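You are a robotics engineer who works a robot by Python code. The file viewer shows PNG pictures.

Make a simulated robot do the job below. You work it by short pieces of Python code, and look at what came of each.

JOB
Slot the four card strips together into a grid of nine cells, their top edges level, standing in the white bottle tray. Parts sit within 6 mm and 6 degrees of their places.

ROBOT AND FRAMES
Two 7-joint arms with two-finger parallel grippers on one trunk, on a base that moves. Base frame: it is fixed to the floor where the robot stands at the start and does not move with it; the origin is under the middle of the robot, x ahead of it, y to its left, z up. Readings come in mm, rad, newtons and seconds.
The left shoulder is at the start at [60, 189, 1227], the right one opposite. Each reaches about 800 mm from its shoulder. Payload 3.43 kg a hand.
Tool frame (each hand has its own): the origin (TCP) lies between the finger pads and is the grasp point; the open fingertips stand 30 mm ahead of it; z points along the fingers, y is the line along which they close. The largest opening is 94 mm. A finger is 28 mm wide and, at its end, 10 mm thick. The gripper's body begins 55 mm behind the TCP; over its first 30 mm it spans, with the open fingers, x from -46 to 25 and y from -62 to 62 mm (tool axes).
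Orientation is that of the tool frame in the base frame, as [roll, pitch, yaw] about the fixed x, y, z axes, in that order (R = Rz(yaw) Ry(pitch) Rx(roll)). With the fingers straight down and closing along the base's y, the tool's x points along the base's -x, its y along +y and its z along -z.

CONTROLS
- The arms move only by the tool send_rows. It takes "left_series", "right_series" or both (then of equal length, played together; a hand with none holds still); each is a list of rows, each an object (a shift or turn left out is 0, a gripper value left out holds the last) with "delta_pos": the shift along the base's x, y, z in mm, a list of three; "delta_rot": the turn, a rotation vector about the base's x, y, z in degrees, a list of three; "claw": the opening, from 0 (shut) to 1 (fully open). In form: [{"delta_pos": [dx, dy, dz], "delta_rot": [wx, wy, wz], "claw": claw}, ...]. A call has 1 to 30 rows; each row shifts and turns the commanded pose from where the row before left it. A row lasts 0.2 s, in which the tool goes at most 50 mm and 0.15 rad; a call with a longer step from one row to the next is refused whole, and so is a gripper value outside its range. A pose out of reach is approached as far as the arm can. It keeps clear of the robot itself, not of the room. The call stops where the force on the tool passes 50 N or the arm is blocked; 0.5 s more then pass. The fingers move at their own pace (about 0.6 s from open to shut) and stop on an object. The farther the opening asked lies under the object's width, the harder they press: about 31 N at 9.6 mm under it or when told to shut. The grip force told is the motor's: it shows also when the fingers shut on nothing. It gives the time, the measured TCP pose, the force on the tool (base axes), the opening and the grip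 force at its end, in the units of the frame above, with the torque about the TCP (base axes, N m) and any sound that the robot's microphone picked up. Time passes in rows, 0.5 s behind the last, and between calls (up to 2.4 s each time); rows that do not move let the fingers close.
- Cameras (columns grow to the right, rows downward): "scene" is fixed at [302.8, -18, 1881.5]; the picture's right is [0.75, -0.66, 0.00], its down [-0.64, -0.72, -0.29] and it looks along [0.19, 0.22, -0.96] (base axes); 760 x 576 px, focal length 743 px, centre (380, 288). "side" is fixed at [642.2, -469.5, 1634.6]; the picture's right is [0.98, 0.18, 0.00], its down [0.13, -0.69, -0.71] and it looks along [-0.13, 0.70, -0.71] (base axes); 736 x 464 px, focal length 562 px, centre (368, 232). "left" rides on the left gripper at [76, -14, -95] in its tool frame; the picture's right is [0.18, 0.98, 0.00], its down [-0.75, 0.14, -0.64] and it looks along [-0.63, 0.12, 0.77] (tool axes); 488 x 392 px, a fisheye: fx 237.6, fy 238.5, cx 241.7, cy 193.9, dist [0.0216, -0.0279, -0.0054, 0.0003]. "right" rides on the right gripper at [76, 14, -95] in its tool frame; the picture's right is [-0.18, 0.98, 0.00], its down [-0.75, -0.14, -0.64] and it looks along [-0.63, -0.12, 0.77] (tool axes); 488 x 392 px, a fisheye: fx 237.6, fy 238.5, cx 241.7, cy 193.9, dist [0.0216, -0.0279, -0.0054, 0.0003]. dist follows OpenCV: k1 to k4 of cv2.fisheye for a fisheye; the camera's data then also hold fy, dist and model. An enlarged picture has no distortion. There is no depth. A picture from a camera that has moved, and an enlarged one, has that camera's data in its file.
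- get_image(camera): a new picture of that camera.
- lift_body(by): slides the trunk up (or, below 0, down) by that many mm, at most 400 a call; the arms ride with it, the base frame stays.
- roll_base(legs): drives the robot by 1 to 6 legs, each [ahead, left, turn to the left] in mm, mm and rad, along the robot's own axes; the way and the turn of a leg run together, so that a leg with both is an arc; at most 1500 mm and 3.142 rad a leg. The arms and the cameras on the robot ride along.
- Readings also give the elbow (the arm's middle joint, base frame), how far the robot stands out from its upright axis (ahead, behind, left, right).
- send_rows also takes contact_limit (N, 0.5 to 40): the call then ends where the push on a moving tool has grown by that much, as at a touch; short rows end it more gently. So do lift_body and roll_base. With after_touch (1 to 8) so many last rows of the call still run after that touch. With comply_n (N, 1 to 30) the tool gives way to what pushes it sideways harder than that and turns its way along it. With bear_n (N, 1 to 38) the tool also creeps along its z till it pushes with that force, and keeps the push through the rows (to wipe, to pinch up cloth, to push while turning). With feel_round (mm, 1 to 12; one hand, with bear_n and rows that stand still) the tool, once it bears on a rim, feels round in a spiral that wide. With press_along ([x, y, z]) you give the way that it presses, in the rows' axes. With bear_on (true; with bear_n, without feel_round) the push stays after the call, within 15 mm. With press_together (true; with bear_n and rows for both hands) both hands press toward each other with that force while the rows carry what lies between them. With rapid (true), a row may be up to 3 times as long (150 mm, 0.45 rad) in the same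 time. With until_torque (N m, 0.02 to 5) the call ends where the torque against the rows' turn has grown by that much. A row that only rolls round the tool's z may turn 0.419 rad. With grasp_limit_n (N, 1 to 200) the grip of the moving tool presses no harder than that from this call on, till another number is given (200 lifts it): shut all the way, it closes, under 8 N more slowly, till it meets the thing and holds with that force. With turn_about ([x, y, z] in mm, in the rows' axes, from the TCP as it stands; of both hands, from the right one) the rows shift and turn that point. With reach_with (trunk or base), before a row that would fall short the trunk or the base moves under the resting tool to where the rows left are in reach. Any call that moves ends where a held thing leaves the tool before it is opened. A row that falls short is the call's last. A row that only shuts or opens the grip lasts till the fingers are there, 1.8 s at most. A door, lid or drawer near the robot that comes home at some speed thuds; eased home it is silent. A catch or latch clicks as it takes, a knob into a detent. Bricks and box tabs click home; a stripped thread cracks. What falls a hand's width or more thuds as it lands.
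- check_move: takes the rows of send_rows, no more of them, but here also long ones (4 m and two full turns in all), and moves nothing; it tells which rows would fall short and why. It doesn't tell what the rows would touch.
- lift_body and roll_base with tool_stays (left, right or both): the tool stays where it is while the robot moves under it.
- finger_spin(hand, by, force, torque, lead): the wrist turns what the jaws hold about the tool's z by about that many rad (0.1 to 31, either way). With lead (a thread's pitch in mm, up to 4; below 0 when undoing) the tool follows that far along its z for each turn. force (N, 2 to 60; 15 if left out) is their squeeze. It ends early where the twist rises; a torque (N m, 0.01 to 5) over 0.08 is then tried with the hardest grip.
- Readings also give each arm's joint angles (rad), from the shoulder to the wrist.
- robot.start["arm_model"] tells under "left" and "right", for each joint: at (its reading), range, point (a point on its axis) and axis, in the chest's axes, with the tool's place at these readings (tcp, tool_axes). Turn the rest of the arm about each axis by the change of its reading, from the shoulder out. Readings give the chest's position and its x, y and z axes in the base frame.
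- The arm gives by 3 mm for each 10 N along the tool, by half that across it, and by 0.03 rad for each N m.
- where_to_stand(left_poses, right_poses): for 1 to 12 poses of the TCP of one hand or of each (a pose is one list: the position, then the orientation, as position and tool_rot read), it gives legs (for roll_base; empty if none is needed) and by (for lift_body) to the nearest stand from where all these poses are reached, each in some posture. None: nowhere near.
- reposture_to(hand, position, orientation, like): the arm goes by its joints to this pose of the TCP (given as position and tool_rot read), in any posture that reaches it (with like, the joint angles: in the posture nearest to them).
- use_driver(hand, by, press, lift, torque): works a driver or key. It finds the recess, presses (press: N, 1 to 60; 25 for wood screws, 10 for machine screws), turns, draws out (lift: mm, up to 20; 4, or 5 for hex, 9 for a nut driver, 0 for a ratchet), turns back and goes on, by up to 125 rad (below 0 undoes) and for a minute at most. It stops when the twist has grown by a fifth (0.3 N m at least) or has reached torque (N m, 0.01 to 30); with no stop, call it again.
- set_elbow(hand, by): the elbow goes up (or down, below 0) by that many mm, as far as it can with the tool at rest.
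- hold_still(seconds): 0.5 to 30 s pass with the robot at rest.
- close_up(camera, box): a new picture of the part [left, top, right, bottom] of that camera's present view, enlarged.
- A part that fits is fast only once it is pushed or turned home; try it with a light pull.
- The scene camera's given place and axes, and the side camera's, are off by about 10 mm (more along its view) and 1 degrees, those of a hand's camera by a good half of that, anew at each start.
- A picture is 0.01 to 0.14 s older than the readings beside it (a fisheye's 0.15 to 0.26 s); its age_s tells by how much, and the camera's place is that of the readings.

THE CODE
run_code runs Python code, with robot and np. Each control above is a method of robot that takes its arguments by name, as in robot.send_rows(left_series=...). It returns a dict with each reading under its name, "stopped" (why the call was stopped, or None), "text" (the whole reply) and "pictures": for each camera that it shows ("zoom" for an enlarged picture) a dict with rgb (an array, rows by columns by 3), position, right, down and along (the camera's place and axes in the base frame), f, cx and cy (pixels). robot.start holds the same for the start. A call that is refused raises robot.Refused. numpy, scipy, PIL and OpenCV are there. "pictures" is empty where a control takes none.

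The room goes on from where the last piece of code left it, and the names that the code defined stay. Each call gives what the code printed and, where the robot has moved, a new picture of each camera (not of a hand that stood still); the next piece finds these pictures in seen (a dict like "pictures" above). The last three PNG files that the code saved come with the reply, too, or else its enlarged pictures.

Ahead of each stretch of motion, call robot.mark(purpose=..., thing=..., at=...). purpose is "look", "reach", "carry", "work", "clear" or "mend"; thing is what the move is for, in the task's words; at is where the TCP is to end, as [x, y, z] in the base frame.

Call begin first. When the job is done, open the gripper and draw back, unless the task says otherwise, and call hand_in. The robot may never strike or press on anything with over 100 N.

Request:
begin()

```text
The code runs in /workdir/runs/start0.
time: 0.0
left_position: [238.0, 498.8, 999.6]
left_tool_rot: [-3.141, -0.003, -3.142]
left_force: [-0.5, -0.2, -0.2]
left_moment: [0.01, 0.04, 0.01]
left_finger_gap: 94.4
left_finger_force: 0.2
left_joint angles: [1.051, 0.443, 0.475, 1.803, 0.0, 0.421, -1.051]
left_elbow: [164.5, 375.7, 1437.2]
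right_position: [312.3, -158.4, 1021.9]
right_tool_rot: [-3.14, -0.002, 3.141]
right_force: [0.1, 0.5, 0.3]
right_moment: [-0.01, 0.05, 0.01]
right_finger_gap: 93.8
right_finger_force: 0.1
right_joint angles: [-0.115, 0.031, 0.735, 2.08, 0.0, 0.297, 0.115]
right_elbow: [198.5, -170.5, 1475.7]
trunk travel left (down, up): [-799.0, 191.0]
robot x, y, heading: [0.8, 1.9, -0.001]
stands out: [357.0, 230.0, 562.0, 260.0]
chest position: [0.0, 0.9, 1226.1]
chest axes: [[1.0, 0.0, -0.0008], [0.0, 1.0, -0.001], [0.0008, 0.001, 1.0]]
at 0 s; pictures: scene, right, left, side
```

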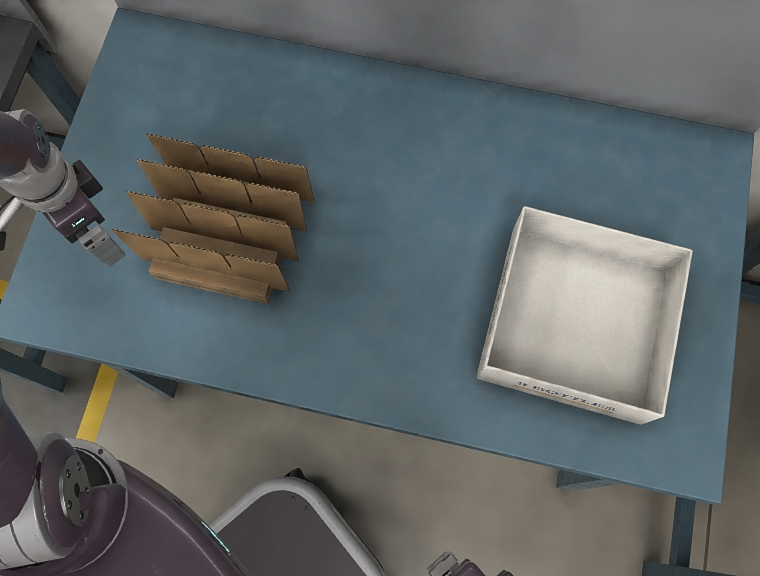

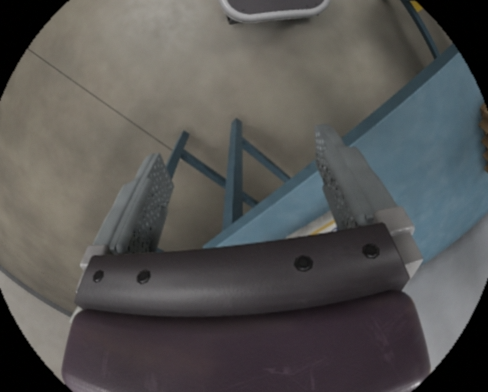

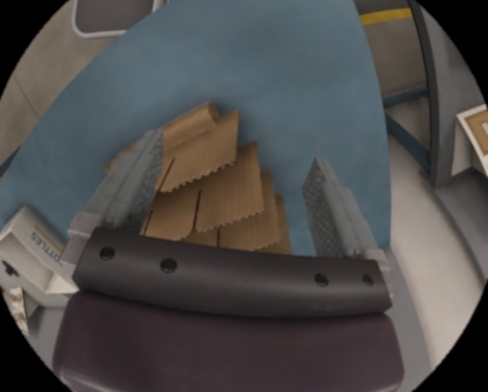

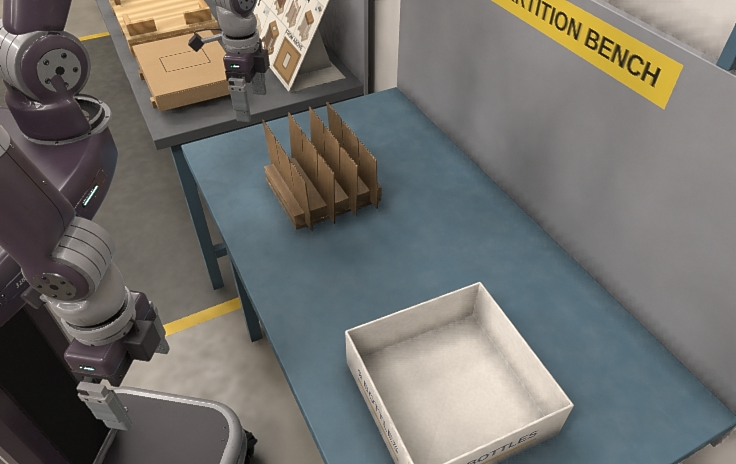

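```python
import numpy as np
from PIL import Image
print(robot.start.keys())
for k,p in robot.start['pictures'].items():
    print(k,{a:b for a,b in p.items() if a!='rgb'})
print(robot.start['arm_model'])
z1=robot.close_up(camera='scene',box=[100,110,340,320])
z2=robot.close_up(camera='side',box=[245,90,405,240])
z3=robot.close_up(camera='scene',box=[460,190,710,440])
for z in (z1,z2,z3):
    p=z['pictures']['zoom'];print(p['rgb'].shape,{a:b for a,b in p.items() if a!='rgb'})
print(z1['text'])
```

```text
dict_keys(['stopped', 'text', 'time', 'left_position', 'left_tool_rot', 'left_force', 'left_moment', 'left_finger_gap', 'left_finger_force', 'left_joint angles', 'left_elbow', 'right_position', 'right_tool_rot', 'right_force', 'right_moment', 'right_finger_gap', 'right_finger_force', 'right_joint angles', 'right_elbow', 'trunk travel left (down, up)', 'robot x, y, heading', 'stands out', 'chest position', 'chest axes', 'pictures', 'arm_model'])
scene {'position': array([ 302.8,  -18. , 1881.5]), 'right': array([ 0.7482, -0.6634,  0.    ]), 'down': array([-0.6353, -0.7166, -0.2879]), 'along': array([ 0.191 ,  0.2155, -0.9576]), 'f': 742.9, 'cx': 380.0, 'cy': 288.0, 'age_s': 0.11}
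right {'position': array([ 234.7, -143.5, 1115.6]), 'right': array([ 0.1837,  0.9829, -0.0026]), 'down': array([ 0.7538, -0.1392,  0.6422]), 'along': array([ 0.6308, -0.1198, -0.7666]), 'f': 237.6, 'cx': 241.7, 'cy': 193.9, 'fy': 238.5, 'dist': array([ 0.0216, -0.0279, -0.0054,  0.0003]), 'model': 'fisheye', 'age_s': 0.182}
left {'position': array([ 162.7,  485.5, 1095.4]), 'right': array([-1.822e-01,  9.832e-01, -9.000e-04]), 'down': array([0.7549, 0.1405, 0.6407]), 'along': array([ 0.6301,  0.1161, -0.7679]), 'f': 237.6, 'cx': 241.7, 'cy': 193.9, 'fy': 238.5, 'dist': array([ 0.0216, -0.0279, -0.0054,  0.0003]), 'model': 'fisheye', 'age_s': 0.22}
side {'position': array([ 642.2, -469.5, 1634.6]), 'right': array([0.9832, 0.1823, 0.    ]), 'down': array([ 0.1288, -0.6946, -0.7078]), 'along': array([-0.129 ,  0.6959, -0.7064]), 'f': 562.5, 'cx': 368.0, 'cy': 232.0, 'age_s': 0.099}
{'left': {'at': [1.04999, 0.44366, 0.47421, 1.80362, -0.00017, 0.42028, -1.04999], 'range': [[-2.25147, 2.25147], [-0.31416, 2.70526], [-0.45379, 1.65806], [0.03491, 2.56563], [-2.86234, 2.86234], [-2.00713, 0.95993], [-3.00197, 3.00197]], 'point': [[59.1, 187.6, -99.4], [59.0, 187.5, 0.6], [92.8, 246.5, 144.1], [166.0, 374.1, 213.2], [199.4, 432.3, 148.4], [236.8, 497.5, -19.4], [236.9, 497.6, -89.4]], 'axis': [[-0.0008, -0.001, 1.0], [-0.8674, 0.4976, -0.0002], [-0.8674, 0.4976, -0.0002], [-0.8674, 0.4976, -0.0002], [-0.2036, -0.3547, 0.9125], [-0.8674, 0.4976, -0.0001], [-0.0007, -0.0009, 1.0]], 'slides': [False, False, False, False, False, False, False], 'tcp': [237.0, 497.7, -224.4], 'tool_axes': [[-1.0, 0.0001, -0.0007], [0.0001, 1.0, 0.0009], [0.0007, 0.0009, -1.0]]}, 'right': {'at': [-0.11554, 0.03107, 0.73409, 2.07973, -0.00017, 0.29671, 0.11572], 'range': [[-2.25147, 2.25147], [-0.31416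, 2.70526], [-0.45379, 1.65806], [0.03491, 2.56563], [-2.86234, 2.86234], [-2.00713, 0.95993], [-3.00197, 3.00197]], 'point': [[59.1, -190.0, -99.8], [59.0, -190.1, 0.2], [63.8, -189.7, 158.9], [197.8, -174.2, 249.5], [256.0, -167.4, 177.0], [309.5, -161.0, 1.1], [309.6, -161.0, -68.9]], 'axis': [[0.0008, 0.001, -1.0], [-0.1153, 0.9933, 0.001], [-0.1153, 0.9933, 0.001], [-0.1153, 0.9933, 0.001], [0.2912, 0.0347, -0.956], [-0.1156, 0.9933, 0.0009], [0.0008, 0.001, -1.0]], 'slides': [False, False, False, False, False, False, False], 'tcp': [309.7, -160.8, -203.9], 'tool_axes': [[-1.0, -0.0002, -0.0008], [-0.0002, 1.0, 0.001], [0.0008, 0.001, -1.0]]}}
(576, 760, 3) {'position': array([ 302.8,  -18. , 1881.5]), 'right': array([ 0.7482, -0.6634,  0.    ]), 'down': array([-0.6353, -0.7166, -0.2879]), 'along': array([ 0.191 ,  0.2155, -0.9576]), 'f': 2037.5, 'cx': 818.9, 'cy': 488.2, 'age_s': 0.11}
(464, 736, 3) {'position': array([ 642.2, -469.5, 1634.6]), 'right': array([0.9832, 0.1823, 0.    ]), 'down': array([ 0.1288, -0.6946, -0.7078]), 'along': array([-0.129 ,  0.6959, -0.7064]), 'f': 1739.9, 'cx': 501.0, 'cy': 439.3, 'age_s': 0.099}
(576, 760, 3) {'position': array([ 302.8,  -18. , 1881.5]), 'right': array([ 0.7482, -0.6634,  0.    ]), 'down': array([-0.6353, -0.7166, -0.2879]), 'along': array([ 0.191 ,  0.2155, -0.9576]), 'f': 1711.5, 'cx': -92.3, 'cy': 225.8, 'age_s': 0.11}
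2.74 times; it has an f, cx and cy of its own
at 0 s; pictures: 002_zoom.png, 003_zoom.png, 004_zoom.png
```

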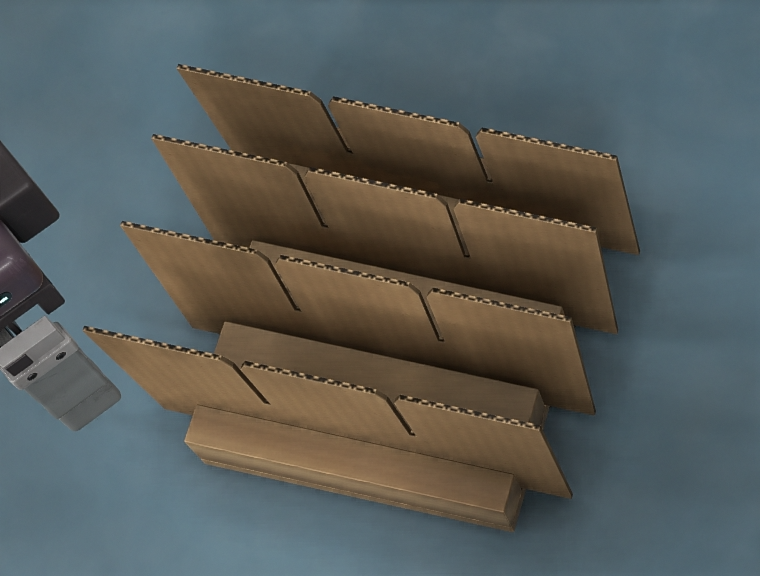

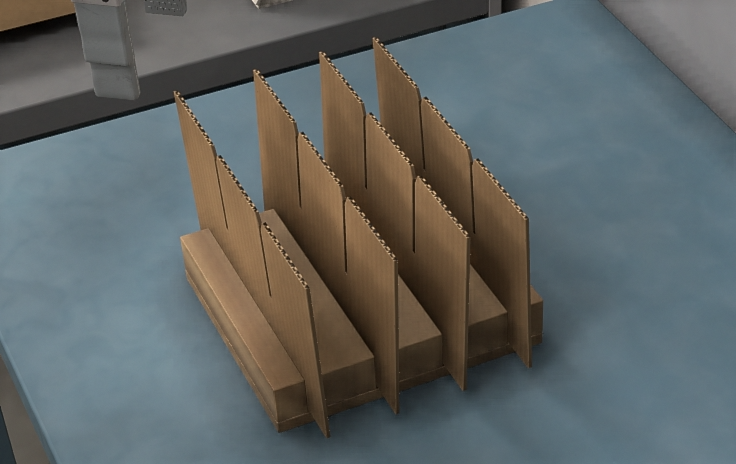

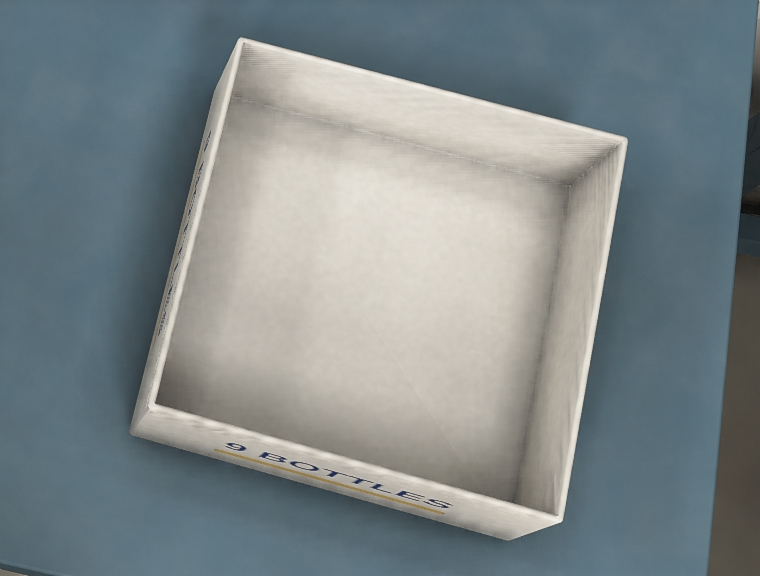

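```python
import cv2, os
from scipy.spatial.transform import Rotation as Rot
from scipy.optimize import least_squares
Z={}
def zoom(cam,box,name=None):
    r=robot.close_up(camera=cam,box=box); p=r['pictures']['zoom']
    if name: Z[name]=p; Image.fromarray(p['rgb']).save(name+'.png')
    return p
Z['s1']=z1['pictures']['zoom'];Z['d1']=z2['pictures']['zoom'];Z['st']=z3['pictures']['zoom']
def ray(p,u,v):
    if p.get('model')=='fisheye':
        K=np.array([[p['f'],0,p['cx']],[0,p['fy'],p['cy']],[0,0,1.]])
        x,y=cv2.fisheye.undistortPoints(np.array([[[u,v]]],float),K,np.array(p['dist'],float))[0,0]
    else:
        x=(u-p['cx'])/p['f'];y=(v-p['cy'])/p.get('fy',p['f'])
    d=x*np.array(p['right'])+y*np.array(p['down'])+np.array(p['along'])
    return np.array(p['position'],float),d/np.linalg.norm(d)
def tri(*rs):
    A=np.zeros((3,3));b=np.zeros(3)
    for o,d in rs:
        M=np.eye(3)-np.outer(d,d);A+=M;b+=M@o
    X=np.linalg.solve(A,b)
    return X,[np.linalg.norm(np.cross(X-o,d)) for o,d in rs]
def onz(r,z):
    o,d=r;return o+d*(z-o[2])/d[2]
np.set_printoptions(precision=2,suppress=True,linewidth=150)
S=[(84,328),(541,427),(121,223),(571,318),(152,136),(596,229),(177,66),(617,155),(573,497),(595,412),(618,331),(639,253)]
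D=[(175,92),(309,287),(255,70),(396,260),(320,53),(467,235),(375,38),(526,217),(328,436),(397,413),(464,390),(530,367)]
for s,d in zip(S,D): print(s,d,*tri(ray(Z['s1'],*s),ray(Z['d1'],*d)))
zoom('side',[330,270,590,464],'dt')
zoom('left',[90,80,310,270],'l0')
zoom('scene',[140,215,250,300],'s2')
```

```text
(84, 328) (175, 92) [263.34 461.12 986.93] [np.float64(14.75934992786457), np.float64(14.759349927864397)]
(541, 427) (309, 287) [396.79 286.95 980.08] [np.float64(10.188544029922609), np.float64(10.188544029922545)]
(121, 223) (255, 70) [308.41 492.36 989.23] [np.float64(13.83472195128614), np.float64(13.834721951286104)]
(571, 318) (396, 260) [441.56 319.16 981.51] [np.float64(10.111242928965746), np.float64(10.111242928965801)]
(152, 136) (320, 53) [346.34 518.66 990.64] [np.float64(13.687813123360266), np.float64(13.687813123360536)]
(596, 229) (467, 235) [479.05 345.09 985.54] [np.float64(9.642173269025138), np.float64(9.642173269025314)]
(177, 66) (375, 38) [378.32 540.91 991.9 ] [np.float64(12.572339664181388), np.float64(12.572339664181232)]
(617, 155) (526, 217) [511.05 367.72 986.6 ] [np.float64(9.637013714494412), np.float64(9.637013714494458)]
(573, 497) (328, 436) [398.95 288.77 855.48] [np.float64(10.319180819561675), np.float64(10.31918081956181)]
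(595, 412) (397, 413) [437.5  317.23 855.82] [np.float64(10.382610216421332), np.float64(10.382610216421227)]
(618, 331) (464, 390) [475.94 343.84 858.11] [np.float64(10.027415515039463), np.float64(10.02741551503943)]
(639, 253) (530, 367) [513.96 371.03 859.77] [np.float64(8.983957930517983), np.float64(8.98395793051788)]
at 0 s; pictures: dt.png, l0.png, s2.png
```

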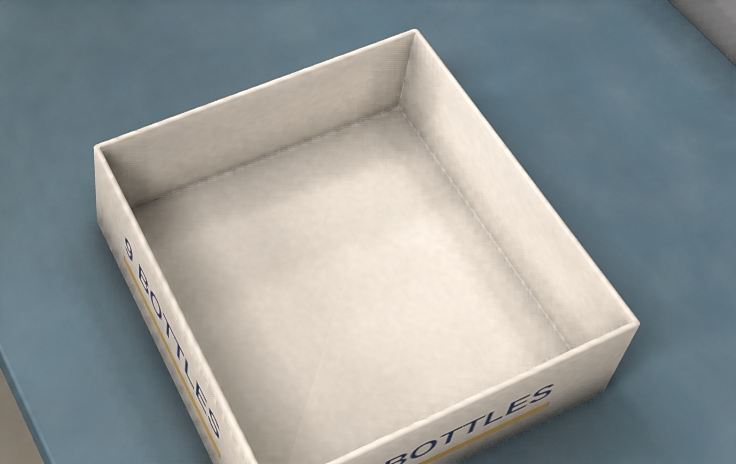

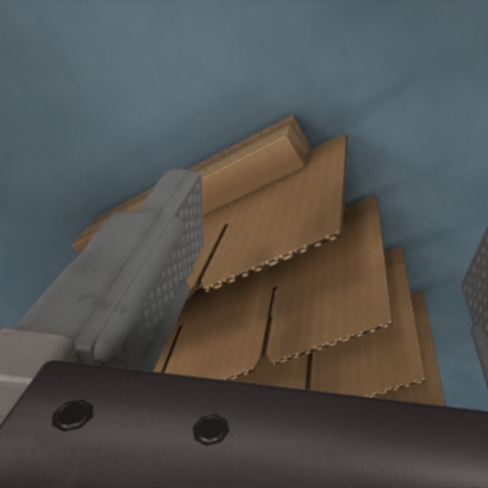

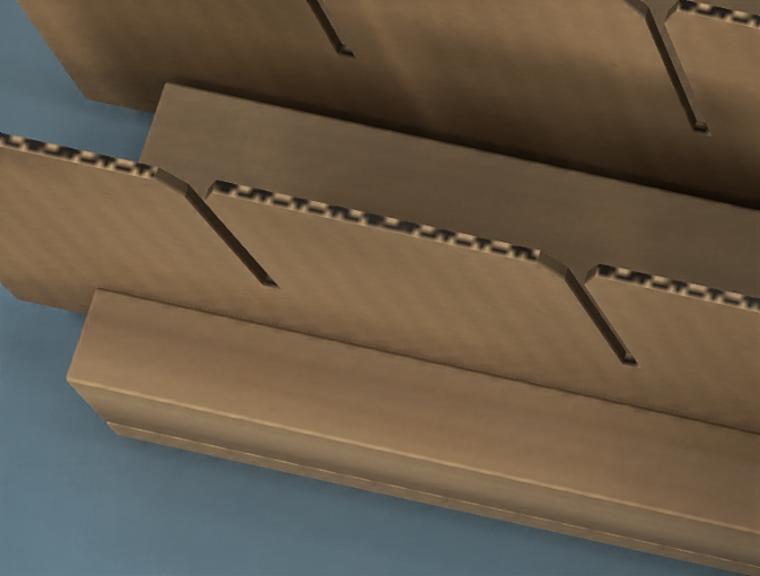

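```python
zoom('scene',[40,185,166,281],'gl_s')
zoom('side',[185,55,308,132],'gl_d')
zoom('side',[45,360,168,437],'gr_d')
```

```text
at 0 s; pictures: gl_s.png, gl_d.png, gr_d.png
```

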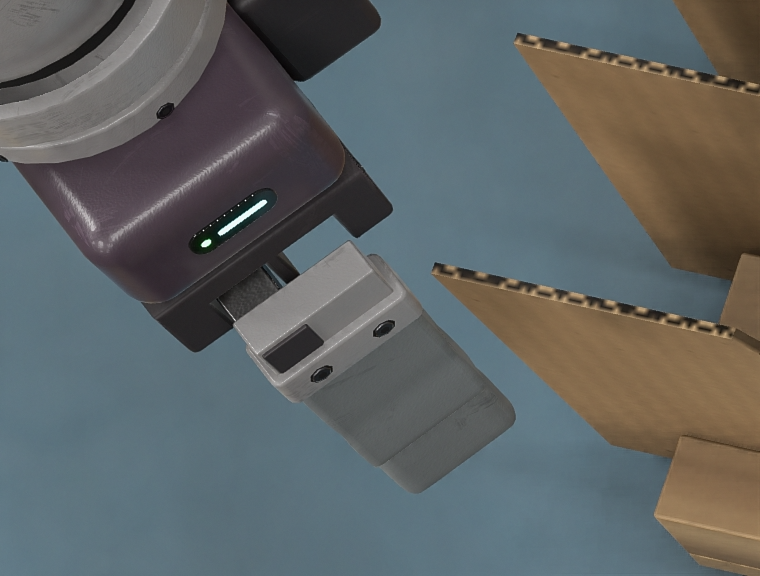

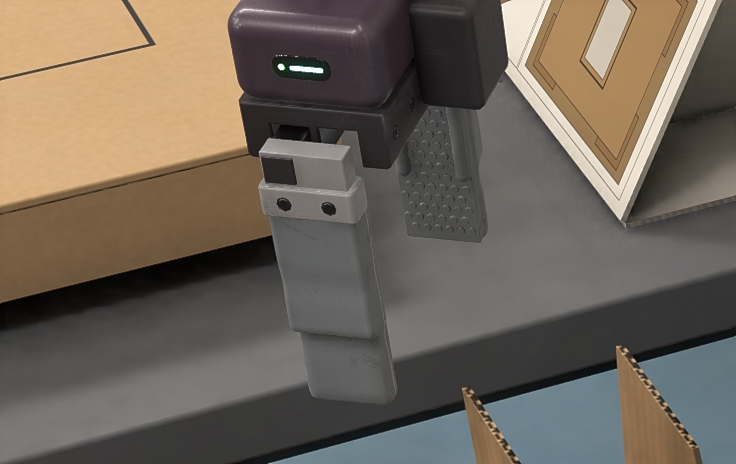

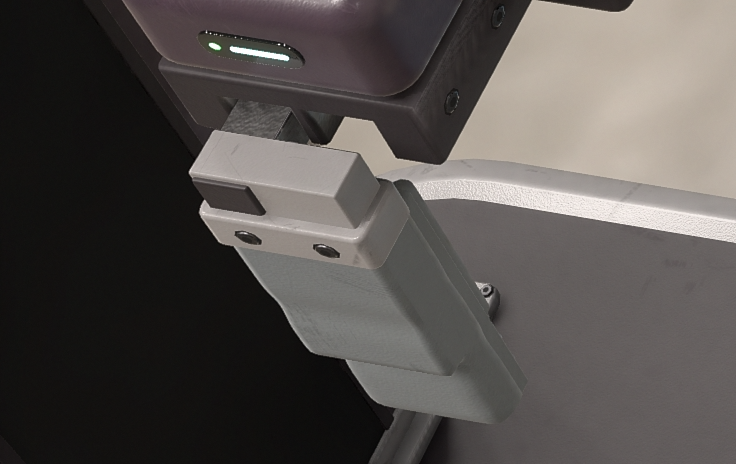

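```python
zoom('scene',[400,500,500,576],'gr_s')
zoom('scene',[225,145,285,190],'slot_s')
zoom('left',[150,150,230,230],'slot_l')
```

```text
at 0 s; pictures: gr_s.png, slot_s.png, slot_l.png
```

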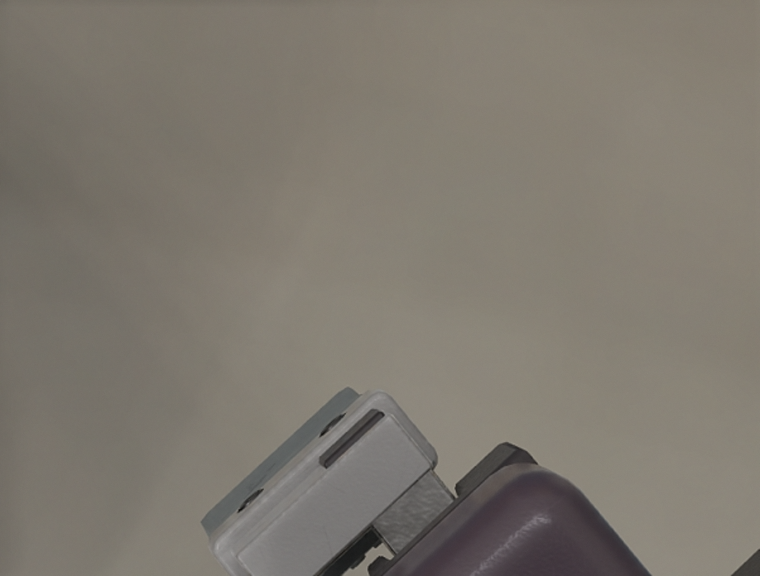

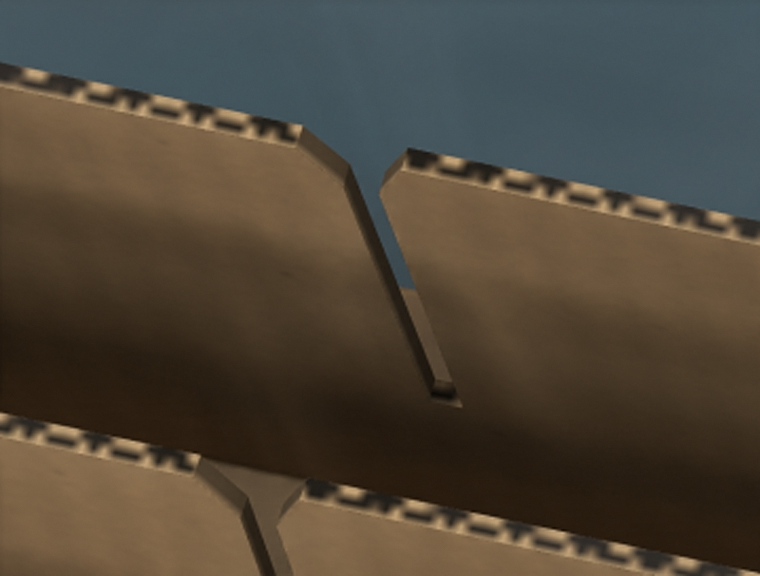

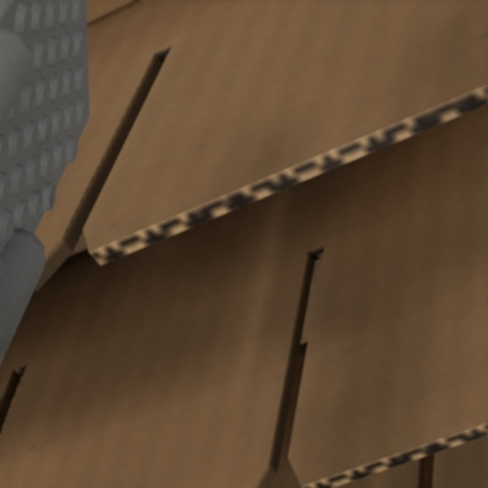

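```python
from PIL import ImageDraw
P0=robot.start['pictures']
def proj(p,X):
    X=np.atleast_2d(X).astype(float)
    Rm=np.array([p['right'],p['down'],p['along']],float)
    c=(X-p['position'])@Rm.T
    if p.get('model')=='fisheye':
        r=np.hypot(c[:,0],c[:,1]);th=np.arctan2(r,c[:,2]);k=p['dist']
        td=th*(1+k[0]*th**2+k[1]*th**4+k[2]*th**6+k[3]*th**8)
        uv=np.c_[p['f']*td*c[:,0]/r+p['cx'],p['fy']*td*c[:,1]/r+p['cy']]
    else:
        uv=np.c_[p['f']*c[:,0]/c[:,2]+p['cx'],p.get('fy',p['f'])*c[:,1]/c[:,2]+p['cy']]
    return uv[0] if len(uv)==1 else uv
MT={}
def montage(cam,uvs,name,T=200,cols=5,mag=6):
    # tiles of T px centred on the given full-picture pixels
    H,W=P0[cam]['rgb'].shape[:2]
    rows=(len(uvs)+cols-1)//cols
    im=Image.new('RGB',(T*cols,T*rows));tiles=[]
    for i,(u,v) in enumerate(uvs):
        w,h=W/mag,H/mag
        l=np.clip(u-w/2,0,W-w);t=np.clip(v-h/2,0,H-h)
        p=zoom(cam,[float(l),float(t),float(l+w),float(t+h)])
        o,d=ray(P0[cam],u,v);c=proj(p,o+1000*d)
        x0,y0=int(c[0]-T/2),int(c[1]-T/2)
        tile=Image.fromarray(p['rgb']).crop((x0,y0,x0+T,y0+T))
        ox,oy=(i%cols)*T,(i//cols)*T
        im.paste(tile,(ox,oy))
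        q={a:b for a,b in p.items() if a!='rgb'};q['cx']=p['cx']-x0+ox;q['cy']=p['cy']-y0+oy
        tiles.append(q)
        ImageDraw.Draw(im).text((ox+3,oy+3),str(i),fill=(255,255,0))
    im.save(name+'.png');MT[name]=(cam,tiles,T,cols,np.array(im))
def full(cam,p,uv):
    o,d=ray(p,*uv);return proj(P0[cam],o+1000*d)
us=[full('scene',Z['s1'],s) for s in S]+[full('scene',Z['st'],s) for s in [(241,39),(627,139),(562,521),(150,405),(130,433),(510,540)]]+[(118,9),(754,131)]
ud=[full('side',Z['d1'],s) for s in D]+[full('side',Z['dt'],s) for s in [(415,30),(639,323),(95,148),(97,222),(606,392),(402,106)]]+[(398,88),(181,146)]
montage('scene',us,'m_s');montage('side',ud,'m_d')
zoom('left',[190,95,300,255],'l1')
```

```text
at 0 s; pictures: m_s.png, m_d.png, l1.png
```

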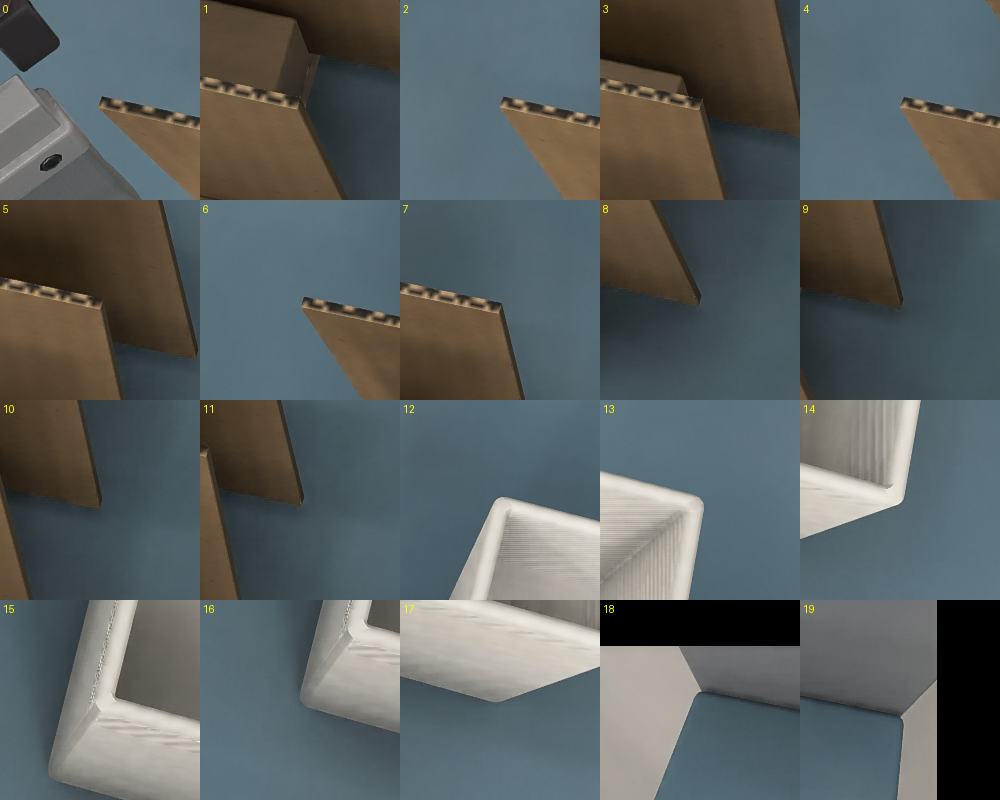

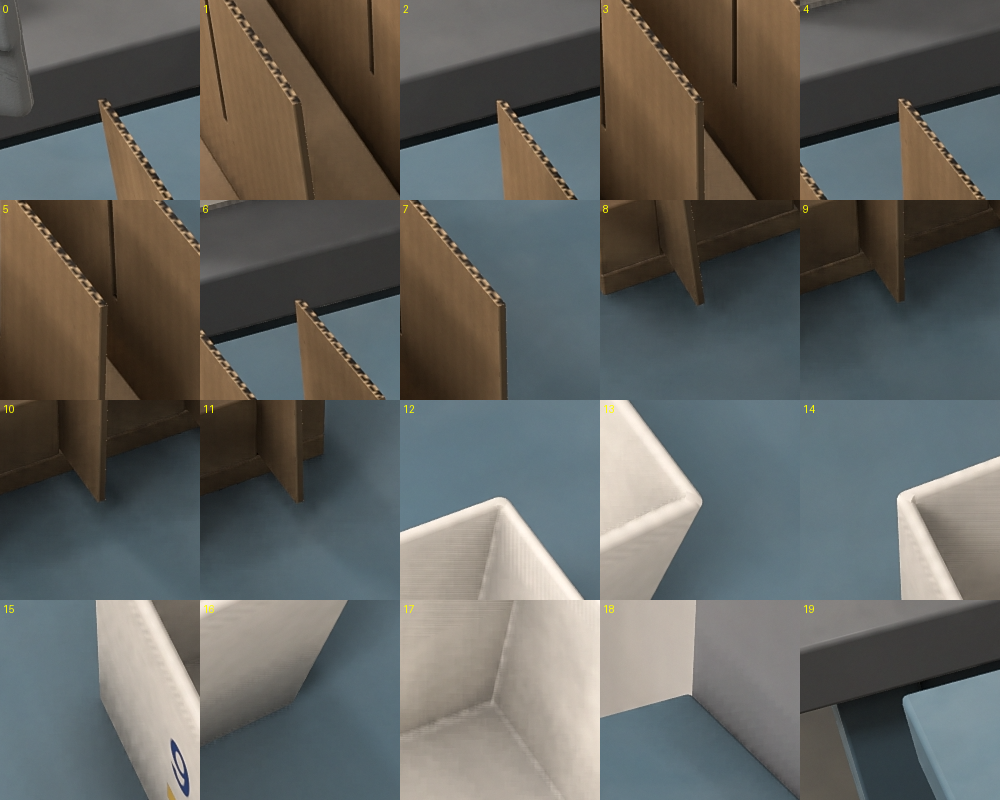

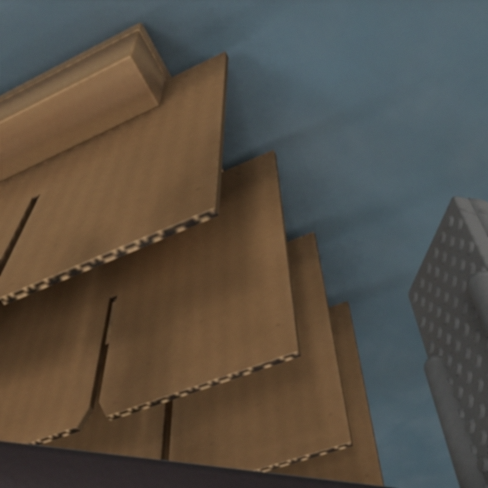

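```python
a=zoom('left',[125,105,195,175]);b=zoom('left',[285,135,355,205]);c=zoom('right',[125,130,195,200]);d=zoom('right',[290,105,360,175])
Z['fl1'],Z['fl2'],Z['fr1'],Z['fr2']=a,b,c,d
Image.fromarray(np.vstack([np.hstack([a['rgb'],b['rgb']]),np.hstack([c['rgb'],d['rgb']])])).save('fing.png')
def pose(r,h):
    return np.array(r[h+'_position'],float),Rot.from_euler('xyz',r[h+'_tool_rot']).as_matrix()
for h,ns in (('left',('fl1','fl2')),('right',('fr1','fr2'))):
    p,Rm=pose(robot.start,h)
    for n,s in zip(ns,(-1,1)):
        print(n,[proj(Z[n],p+Rm@np.array([x,s*47,30])) for x in (14,-14)])
```

```text
fl1 [array([302.87, 183.93]), array([310.56, 422.28])]
fl2 [array([220.71, 142.52]), array([121.57, 359.25])]
fr1 [array([284.96, 208.28]), array([383.14, 417.71])]
fr2 [array([167.37, 216.23]), array([160.64, 449.44])]
at 0 s; pictures: fing.png
```

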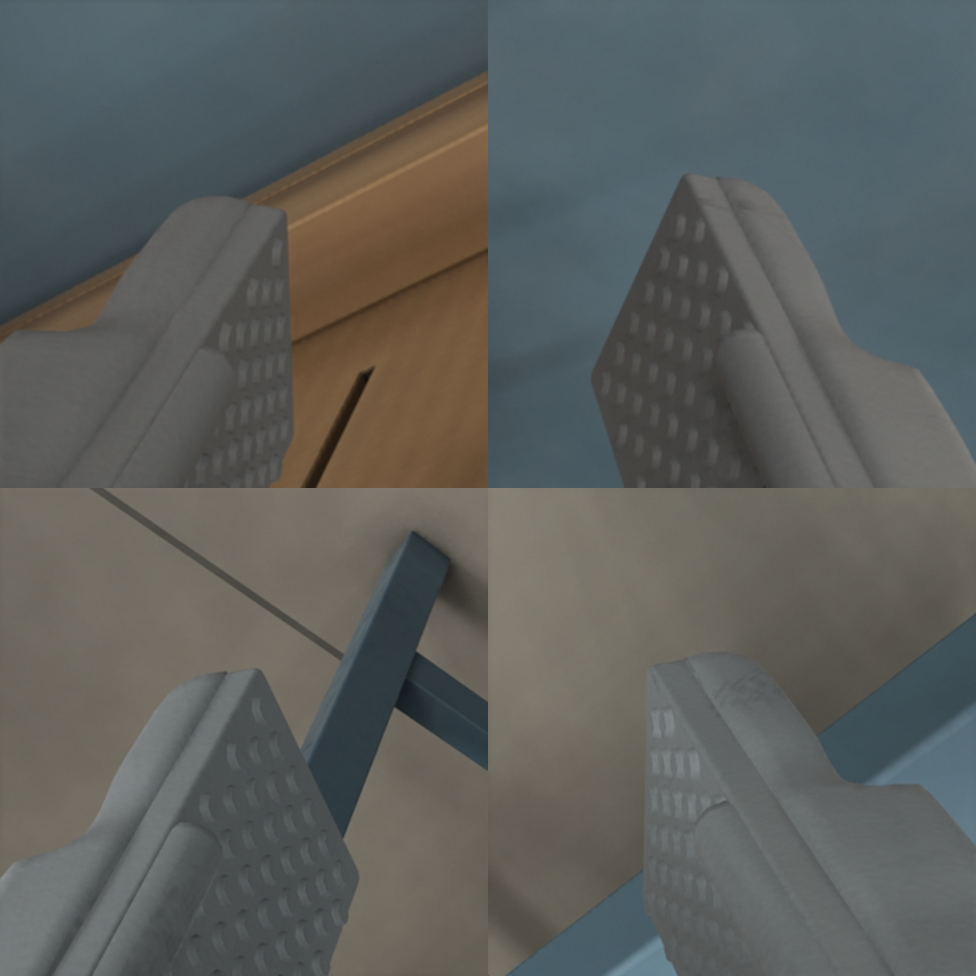

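```python
PAR={}  # name: [value, prior mean, prior sigma]
def par(n,v,s): PAR[n]=[float(v),float(v),float(s)]
for cam,st,sr in (('scene',10,1),('side',10,1),('left',5,.6),('right',5,.6)):
    for i in range(3):
        par(f'{cam}t{i}',0,st*(1.3 if i==2 else .8));par(f'{cam}r{i}',0,np.radians(sr*.8))
def V(): return {k:v[0] for k,v in PAR.items()}
def meta(p): return {a:b for a,b in p.items() if a!='rgb'}
def fix(cam,p,v=None):
    v=v or V();q=dict(p)
    Rc=np.array([p['right'],p['down'],p['along']],float).T
    q['position']=np.array(p['position'])+Rc@np.array([v[f'{cam}t{i}'] for i in range(3)])
    Rn=Rc@cv2.Rodrigues(np.array([v[f'{cam}r{i}'] for i in range(3)]))[0]
    q['right'],q['down'],q['along']=Rn.T
    return q
OBS=[]
def ob(cam,p,uv,fn,s=0.4,tag=''): OBS.append((cam,meta(p),np.array(uv,float),fn,s,tag))
def mob(name,uv,fn,s=0.4,tag=''):
    cam,tiles,T,cols,_=MT[name];i=int(uv[1]//T)*cols+int(uv[0]//T);ob(cam,tiles[i],uv,fn,s,tag or f'{name}{i}')
def res_one(o,v):
    cam,p,uv,fn,s,tag=o;q=fix(cam,p,v);X=fn(v)
    return (proj(q,X)-uv)*abs((X-q['position'])@q['along'])/q['f']
def solve(show=0.8,free=None):
    ks=free or list(PAR);v0=V()
    m=np.array([PAR[k][1] for k in ks]);sg=np.array([PAR[k][2] for k in ks])
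    def f(x):
        v=dict(v0);v.update(zip(ks,m+x*sg))
        return np.concatenate([res_one(o,v)/o[4] for o in OBS]+[x])
    r=least_squares(f,(np.array([PAR[k][0] for k in ks])-m)/sg,method='lm',xtol=1e-6,ftol=1e-6)
    for k,x in zip(ks,m+r.x*sg): PAR[k][0]=x
    global SD
    SD=dict(zip(ks,np.sqrt(np.diag(np.linalg.inv(r.jac.T@r.jac)))*sg))
    v=V();print('chi2',2*r.cost,'n',2*len(OBS))
    for o in OBS:
        e=res_one(o,v)
        if np.linalg.norm(e)>show: print('  res',o[0],o[5],e)
def showp(*pre):
    for k in PAR:
        if not pre or k.startswith(pre): print(f'{k}={PAR[k][0]:.4g}±{SD.get(k,0):.2g}',end='; ')
    print()
ez=np.array([0,0,1.])
def nt(a): return np.array([np.cos(a),np.sin(a),0]),np.array([-np.sin(a),np.cos(a),0])
par('Ls',222,20);par('Hs',125,20);par('zb',855,50);par('zt',848,50);par('psi',.63,.2)
for i in range(4):
    par(f's{i}x',330+38*i,50);par(f's{i}y',375+27*i,50);par(f's{i}lean',0,.1);par(f's{i}yaw',0,.003)
def strip(v,i,a,h,w=0):
    # a: -0.5..0.5 along (left +), h: 0..1 up, w: mm along the normal
    n,t=nt(v['psi']+v[f's{i}yaw']);l=v[f's{i}lean']
    return np.array([v[f's{i}x'],v[f's{i}y'],v['zb']])+t*a*v['Ls']+h*v['Hs']*(ez*np.cos(l)+n*np.sin(l))+w*n
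SP=lambda i,a,h,w=0:(lambda v:strip(v,i,a,h,w))
ms=[(101,102),(300.5,103),(502,102),(701.5,105.5),(902,102),(101.5,304.5),(303,302),(500.5,307.5),(699.5,301),(902,303),(100,503),(302,501)]
md=[(102,100),(297,101),(500,101),(699,101),(902,99),(103,304),(299,301),(501.5,305),(701,304),(901,301),(101,501),(300,501)]
for nm,l in (('m_s',ms),('m_d',md)):
    for j in range(8): mob(nm,l[j],SP(j//2,.5 if j%2==0 else -.5,1))
    for j in range(4): mob(nm,l[8+j],SP(j,-.5,0),.5)
for uv,fn in [((217,212),SP(0,.5,1)),((298,355),SP(1,.5,1)),((351,445),SP(2,.5,1)),((226,53),SP(0,.5,0)),((275,152),SP(1,.5,0)),((315,234),SP(2,.5,0)),((348,303),SP(3,.5,0))]:
    ob('left',Z['l1'],uv,fn,.5,'l1')
par('tx',600,80);par('ty',-30,80);par('tpsi',.55,.3);par('tw',235,30);par('tz',935,50)
def tray(v,a,b,top=True,out=0):
    n,t=nt(v['tpsi']);return np.array([v['tx'],v['ty'],v['tz'] if top else v['zt']])+(n*a+t*b)*(v['tw']/2+out)
TP=lambda *a:(lambda v:tray(v,*a))
mob('m_s',(504,505),TP(1,1),.7);mob('m_s',(694,505),TP(1,-1),.7);mob('m_s',(898,495),TP(-1,-1),.7);mob('m_s',(105,703),TP(-1,1),.7)
mob('m_s',(299,705),TP(-1,1,False,2),1);mob('m_s',(498,703),TP(-1,-1,False,2),1)
mob('m_d',(500,501),TP(1,1),.7);mob('m_d',(695,499),TP(1,-1),.7);mob('m_d',(905,497),TP(-1,1),.7)
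mob('m_d',(101,700),TP(-1,1,False,2),1);mob('m_d',(294,702),TP(1,-1,False,2),1)
for n_,x,y in (('c1',560,800),('c2',1100,50),('c3',100,470)): par(n_+'x',x,200);par(n_+'y',y,200)
CP=lambda n_:(lambda v:np.array([v[n_+'x'],v[n_+'y'],v['zt']]))
mob('m_s',(696,691),CP('c1'),1);mob('m_d',(691,694),CP('c1'),1)
# gripper features
def GP(r,h,f):
    p,Rm=pose(r,h);g=r[h+'_finger_gap']/2
    return lambda v:p+Rm@np.array(f(v,g))
par('fw',14,.7);par('fz',30,.7);par('scx',7,3);par('scy',15,8);par('scz',-35,15);par('ledx',8,10);par('ledy',45,15);par('ledz',-85,20)
st=dict(robot.start);st['left_finger_gap']=st['right_finger_gap']=94.1
def tipc(sx,sy): return lambda v,g:[sx*v['fw'],sy*g,v['fz']]
def screw(sx,sy): return lambda v,g:[sx*v['scx'],sy*(g+v['scy']),v['scz']]
led=lambda v,g:[v['ledx'],-v['ledy'],v['ledz']]
for h,n_,sy,u1,u2 in (('left','fl1',-1,(285,209),(293,441)),('left','fl2',1,(197,173),(103,379)),('right','fr1',-1,(260,180),(360,390)),('right','fr2',1,(161,178),(156,424))):
    ob(h,Z[n_],u1,GP(st,h,tipc(1,sy)),.5,n_);ob(h,Z[n_],u2,GP(st,h,tipc(-1,sy)),.5,n_)
ob('side',Z['gl_d'],(407,236),GP(st,'left',tipc(1,1)),.7,'tipL');ob('side',Z['gl_d'],(482,242),GP(st,'left',tipc(-1,1)),.7,'tipL')
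outer=lambda v,g:[0,-(g+9),v['fz']-.5]
ob('side',Z['gl_d'],(352,401),GP(st,'left',outer),1.2,'outL');ob('scene',Z['gl_s'],(465,459),GP(st,'left',outer),1.2,'outL');ob('side',Z['gr_d'],(437,415),GP(st,'right',outer),1.2,'outR')
for cam,n_,h,sy,u1,u2 in (('side','gl_d','left',-1,(283.5,205),(328.5,209)),('scene','gl_s','left',-1,(321.5,374),(384,328.5)),('side','gr_d','right',-1,(248,238),(327,251)),('scene','gr_s','right',1,(251,500),(333,424))):
    ob(cam,Z[n_],u1,GP(st,h,screw(1,sy)),.5,'scr'+n_);ob(cam,Z[n_],u2,GP(st,h,screw(-1,sy)),.5,'scr'+n_)
ob('scene',Z['gl_s'],(206,243),GP(st,'left',led),.5,'led');ob('side',Z['gl_d'],(281.5,67),GP(st,'left',led),.5,'led');ob('side',Z['gr_d'],(215,46),GP(st,'right',led),.5,'led')
import time;t0=time.time();solve();showp();print(time.time()-t0)
```

```text
chi2 43.37228109109957 n 136
  res scene m_s14 [-0.81  0.12]
  res scene outL [-0.48 -1.07]
  res side outR [ 1.   -1.43]
scenet0=-3.713±1.8; scener0=0.004509±0.0025; scenet1=5.487±2.3; scener1=-0.006467±0.0018; scenet2=-7.409±1.3; scener2=-0.02299±0.0011; sidet0=9.574±1.9; sider0=-0.004234±0.0015; sidet1=5.34±1.7; sider1=0.008178±0.0018; sidet2=14.78±1.5; sider2=0.007702±0.0016; leftt0=1.504±0.57; leftr0=0.002152±0.0031; leftt1=-1.958±0.71; leftr1=0.003856±0.003; leftt2=-1.06±0.84; leftr2=-0.006548±0.003; rightt0=1.599±1.3; rightr0=-0.001341±0.0078; rightt1=2.52±1.2; rightr1=-7.544e-05±0.0076; rightt2=2.899±0.92; rightr2=-0.0004054±0.0046; Ls=235.1±0.29; Hs=129.5±0.53; zb=809.9±1; zt=797.5±1.7; psi=0.6451±0.0021; s0x=330.1±0.47; s0y=408.2±0.45; s0lean=-0.02904±0.0037; s0yaw=0.0002778±0.0019; s1x=370.2±0.49; s1y=438.2±0.51; s1lean=0.03407±0.0039; s1yaw=-0.0002005±0.0019; s2x=409.9±0.52; s2y=468.1±0.59; s2lean=0.0349±0.0042; s2yaw=-0.0001953±0.0019; s3x=449.8±0.56; s3y=497.8±0.69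; s3lean=-0.03048±0.0043; s3yaw=0.0001213±0.0019; tx=699.3±0.9; ty=0.5091±0.73; tpsi=0.5918±0.0018; tw=242.5±0.58; tz=888.8±1.4; c1x=491±0.88; c1y=915.6±2.3; c2x=1100±2e+02; c2y=50±2e+02; c3x=100±2e+02; c3y=470±2e+02; fw=13.84±0.19; fz=29.95±0.68; scx=7.52±0.18; scy=16.13±0.45; scz=-48.28±0.97; ledx=6.344±0.48; ledy=48.55±0.71; ledz=-88.85±1.1; 
1.1594045162200928
at 0 s; pictures: none, as the robot has not moved
```

```python
v=V();n,t=nt(v['psi']);O=np.array([v['s0x'],v['s0y'],0])
def rk(X): return np.array([(X-O)@n,(X-O)@t,X[2]])
def onplane(r,p0,nn):
    o,d=r;return o+d*((p0-o)@nn)/(d@nn)
def onstrip(i,cam,p,uv,w=0):
    l=v[f's{i}lean'];nn=n*np.cos(l)-ez*np.sin(l);up=ez*np.cos(l)+n*np.sin(l)
    p0=strip(v,i,0,0);X=onplane(ray(fix(cam,p),*uv),p0+w*nn,nn)
    return np.array([(X-p0)@t,(X-p0)@up])
for uv in [(156,177),(187,196),(266,286),(280,289),(207,200),(213,192),(538,260),(566,279),(625,364),(637,366),(584,283),(595,275)]:
    print(uv,onstrip(0,'scene',Z['s2'],uv,-1.25))
for uv in [(298,146),(345,185),(432,401),(462,407),(379,191),(403,169)]:
    print(uv,onstrip(3,'scene',Z['slot_s'],uv,-1.25))
for uv in [(298,146),(304,124),(403,169),(408,148)]: print(rk(onz(ray(fix('scene',Z['slot_s']),*uv),940)))
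print('rack')
for s,d in [((186,443),(180,237)),((198,405),(210,230)),((503,513),(273,392)),((515,474),(303,382)),((513,531),(279,432))]:
    X,e=tri(ray(fix('scene',Z['s1']),*s),ray(fix('side',Z['d1']),*d));print(rk(X),e)
print(rk(onz(ray(fix('side',Z['d1']),543,300),845)),rk(onz(ray(fix('side',Z['d1']),541,343),799)))
print('table')
for uv in [(0,339),(360,420),(720,500),(754,131),(118,9)]:
    X=onz(ray(fix('scene',P0['scene']),*uv),v['zt']);print(X,rk(X))
X=onz(ray(fix('side',P0['side']),181,146),v['zt']);print(X,rk(X))
print('tray',rk(np.array([v['tx'],v['ty'],0])),'robot',rk(np.zeros(3)))
for i in range(4): print(rk(strip(v,i,0,0)),rk(strip(v,i,0,1)))
zoom('side',[0,100,400,464],'base_d');zoom('scene',[0,330,420,576],'base_s');zoom('side',[240,0,350,100],'card')
```

```text
(156, 177) [ 45.24 131.38]
(187, 196) [ 41.53 121.98]
(266, 286) [41.54 62.36]
(280, 289) [38.41 62.42]
(207, 200) [ 37.22 122.26]
(213, 192) [ 33.87 129.43]
(538, 260) [-34.45 131.65]
(566, 279) [-38.09 121.8 ]
(625, 364) [-38.25  63.  ]
(637, 366) [-41.01  63.54]
(584, 283) [-41.84 121.74]
(595, 275) [-45.84 129.71]
(298, 146) [-33.84 130.04]
(345, 185) [-37.8  121.82]
(432, 401) [-37.88  62.61]
(462, 407) [-41.57  62.71]
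(379, 191) [-41.8  122.13]
(403, 169) [-45.9  129.74]
[144.28 -34.22 940.  ]
[147.04 -34.14 940.  ]
[144.15 -46.37 940.  ]
[146.77 -46.22 940.  ]
rack
[-25.09  88.   840.51] [np.float64(0.190102718165278), np.float64(0.19010271816516564)]
[ -2.11  89.58 837.49] [np.float64(0.12494541479403952), np.float64(0.12494541479401859)]
[-24.68 -89.   837.85] [np.float64(0.12910379815385112), np.float64(0.12910379815392284)]
[ -3.04 -89.59 838.45] [np.float64(0.8887356723559287), np.float64(0.8887356723560319)]
[-24.12 -88.91 800.64] [np.float64(0.05344743105698995), np.float64(0.05344743105714655)]
[170.99 -95.4  845.  ] [173.88 -88.7  799.  ]
table
[ 22.76 540.03 797.48] [-166.26  290.14  797.48]
[358.59  98.39 797.48] [-163.49 -264.67  797.48]
[ 675.   -315.46  797.48] [-159.53 -785.61  797.48]
[1152.66   42.92  797.48] [ 437.63 -786.48  797.48]
[489.8  911.83 797.48] [430.48 306.38 797.48]
[ 12.38 556.69 797.48] [-164.54  309.7   797.48]
tray [  49.88 -547.75    0.  ] robot [-509.17 -127.66    0.  ]
[  0.     0.   809.94] [ -3.76  -0.   939.41]
[ 50.09  -0.14 809.94] [ 54.5   -0.14 939.39]
[ 99.83  -0.11 809.94] [104.35  -0.11 939.39]
[149.54  -0.35 809.94] [145.6   -0.35 939.41]
at 0 s; pictures: base_d.png, base_s.png, card.png
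```

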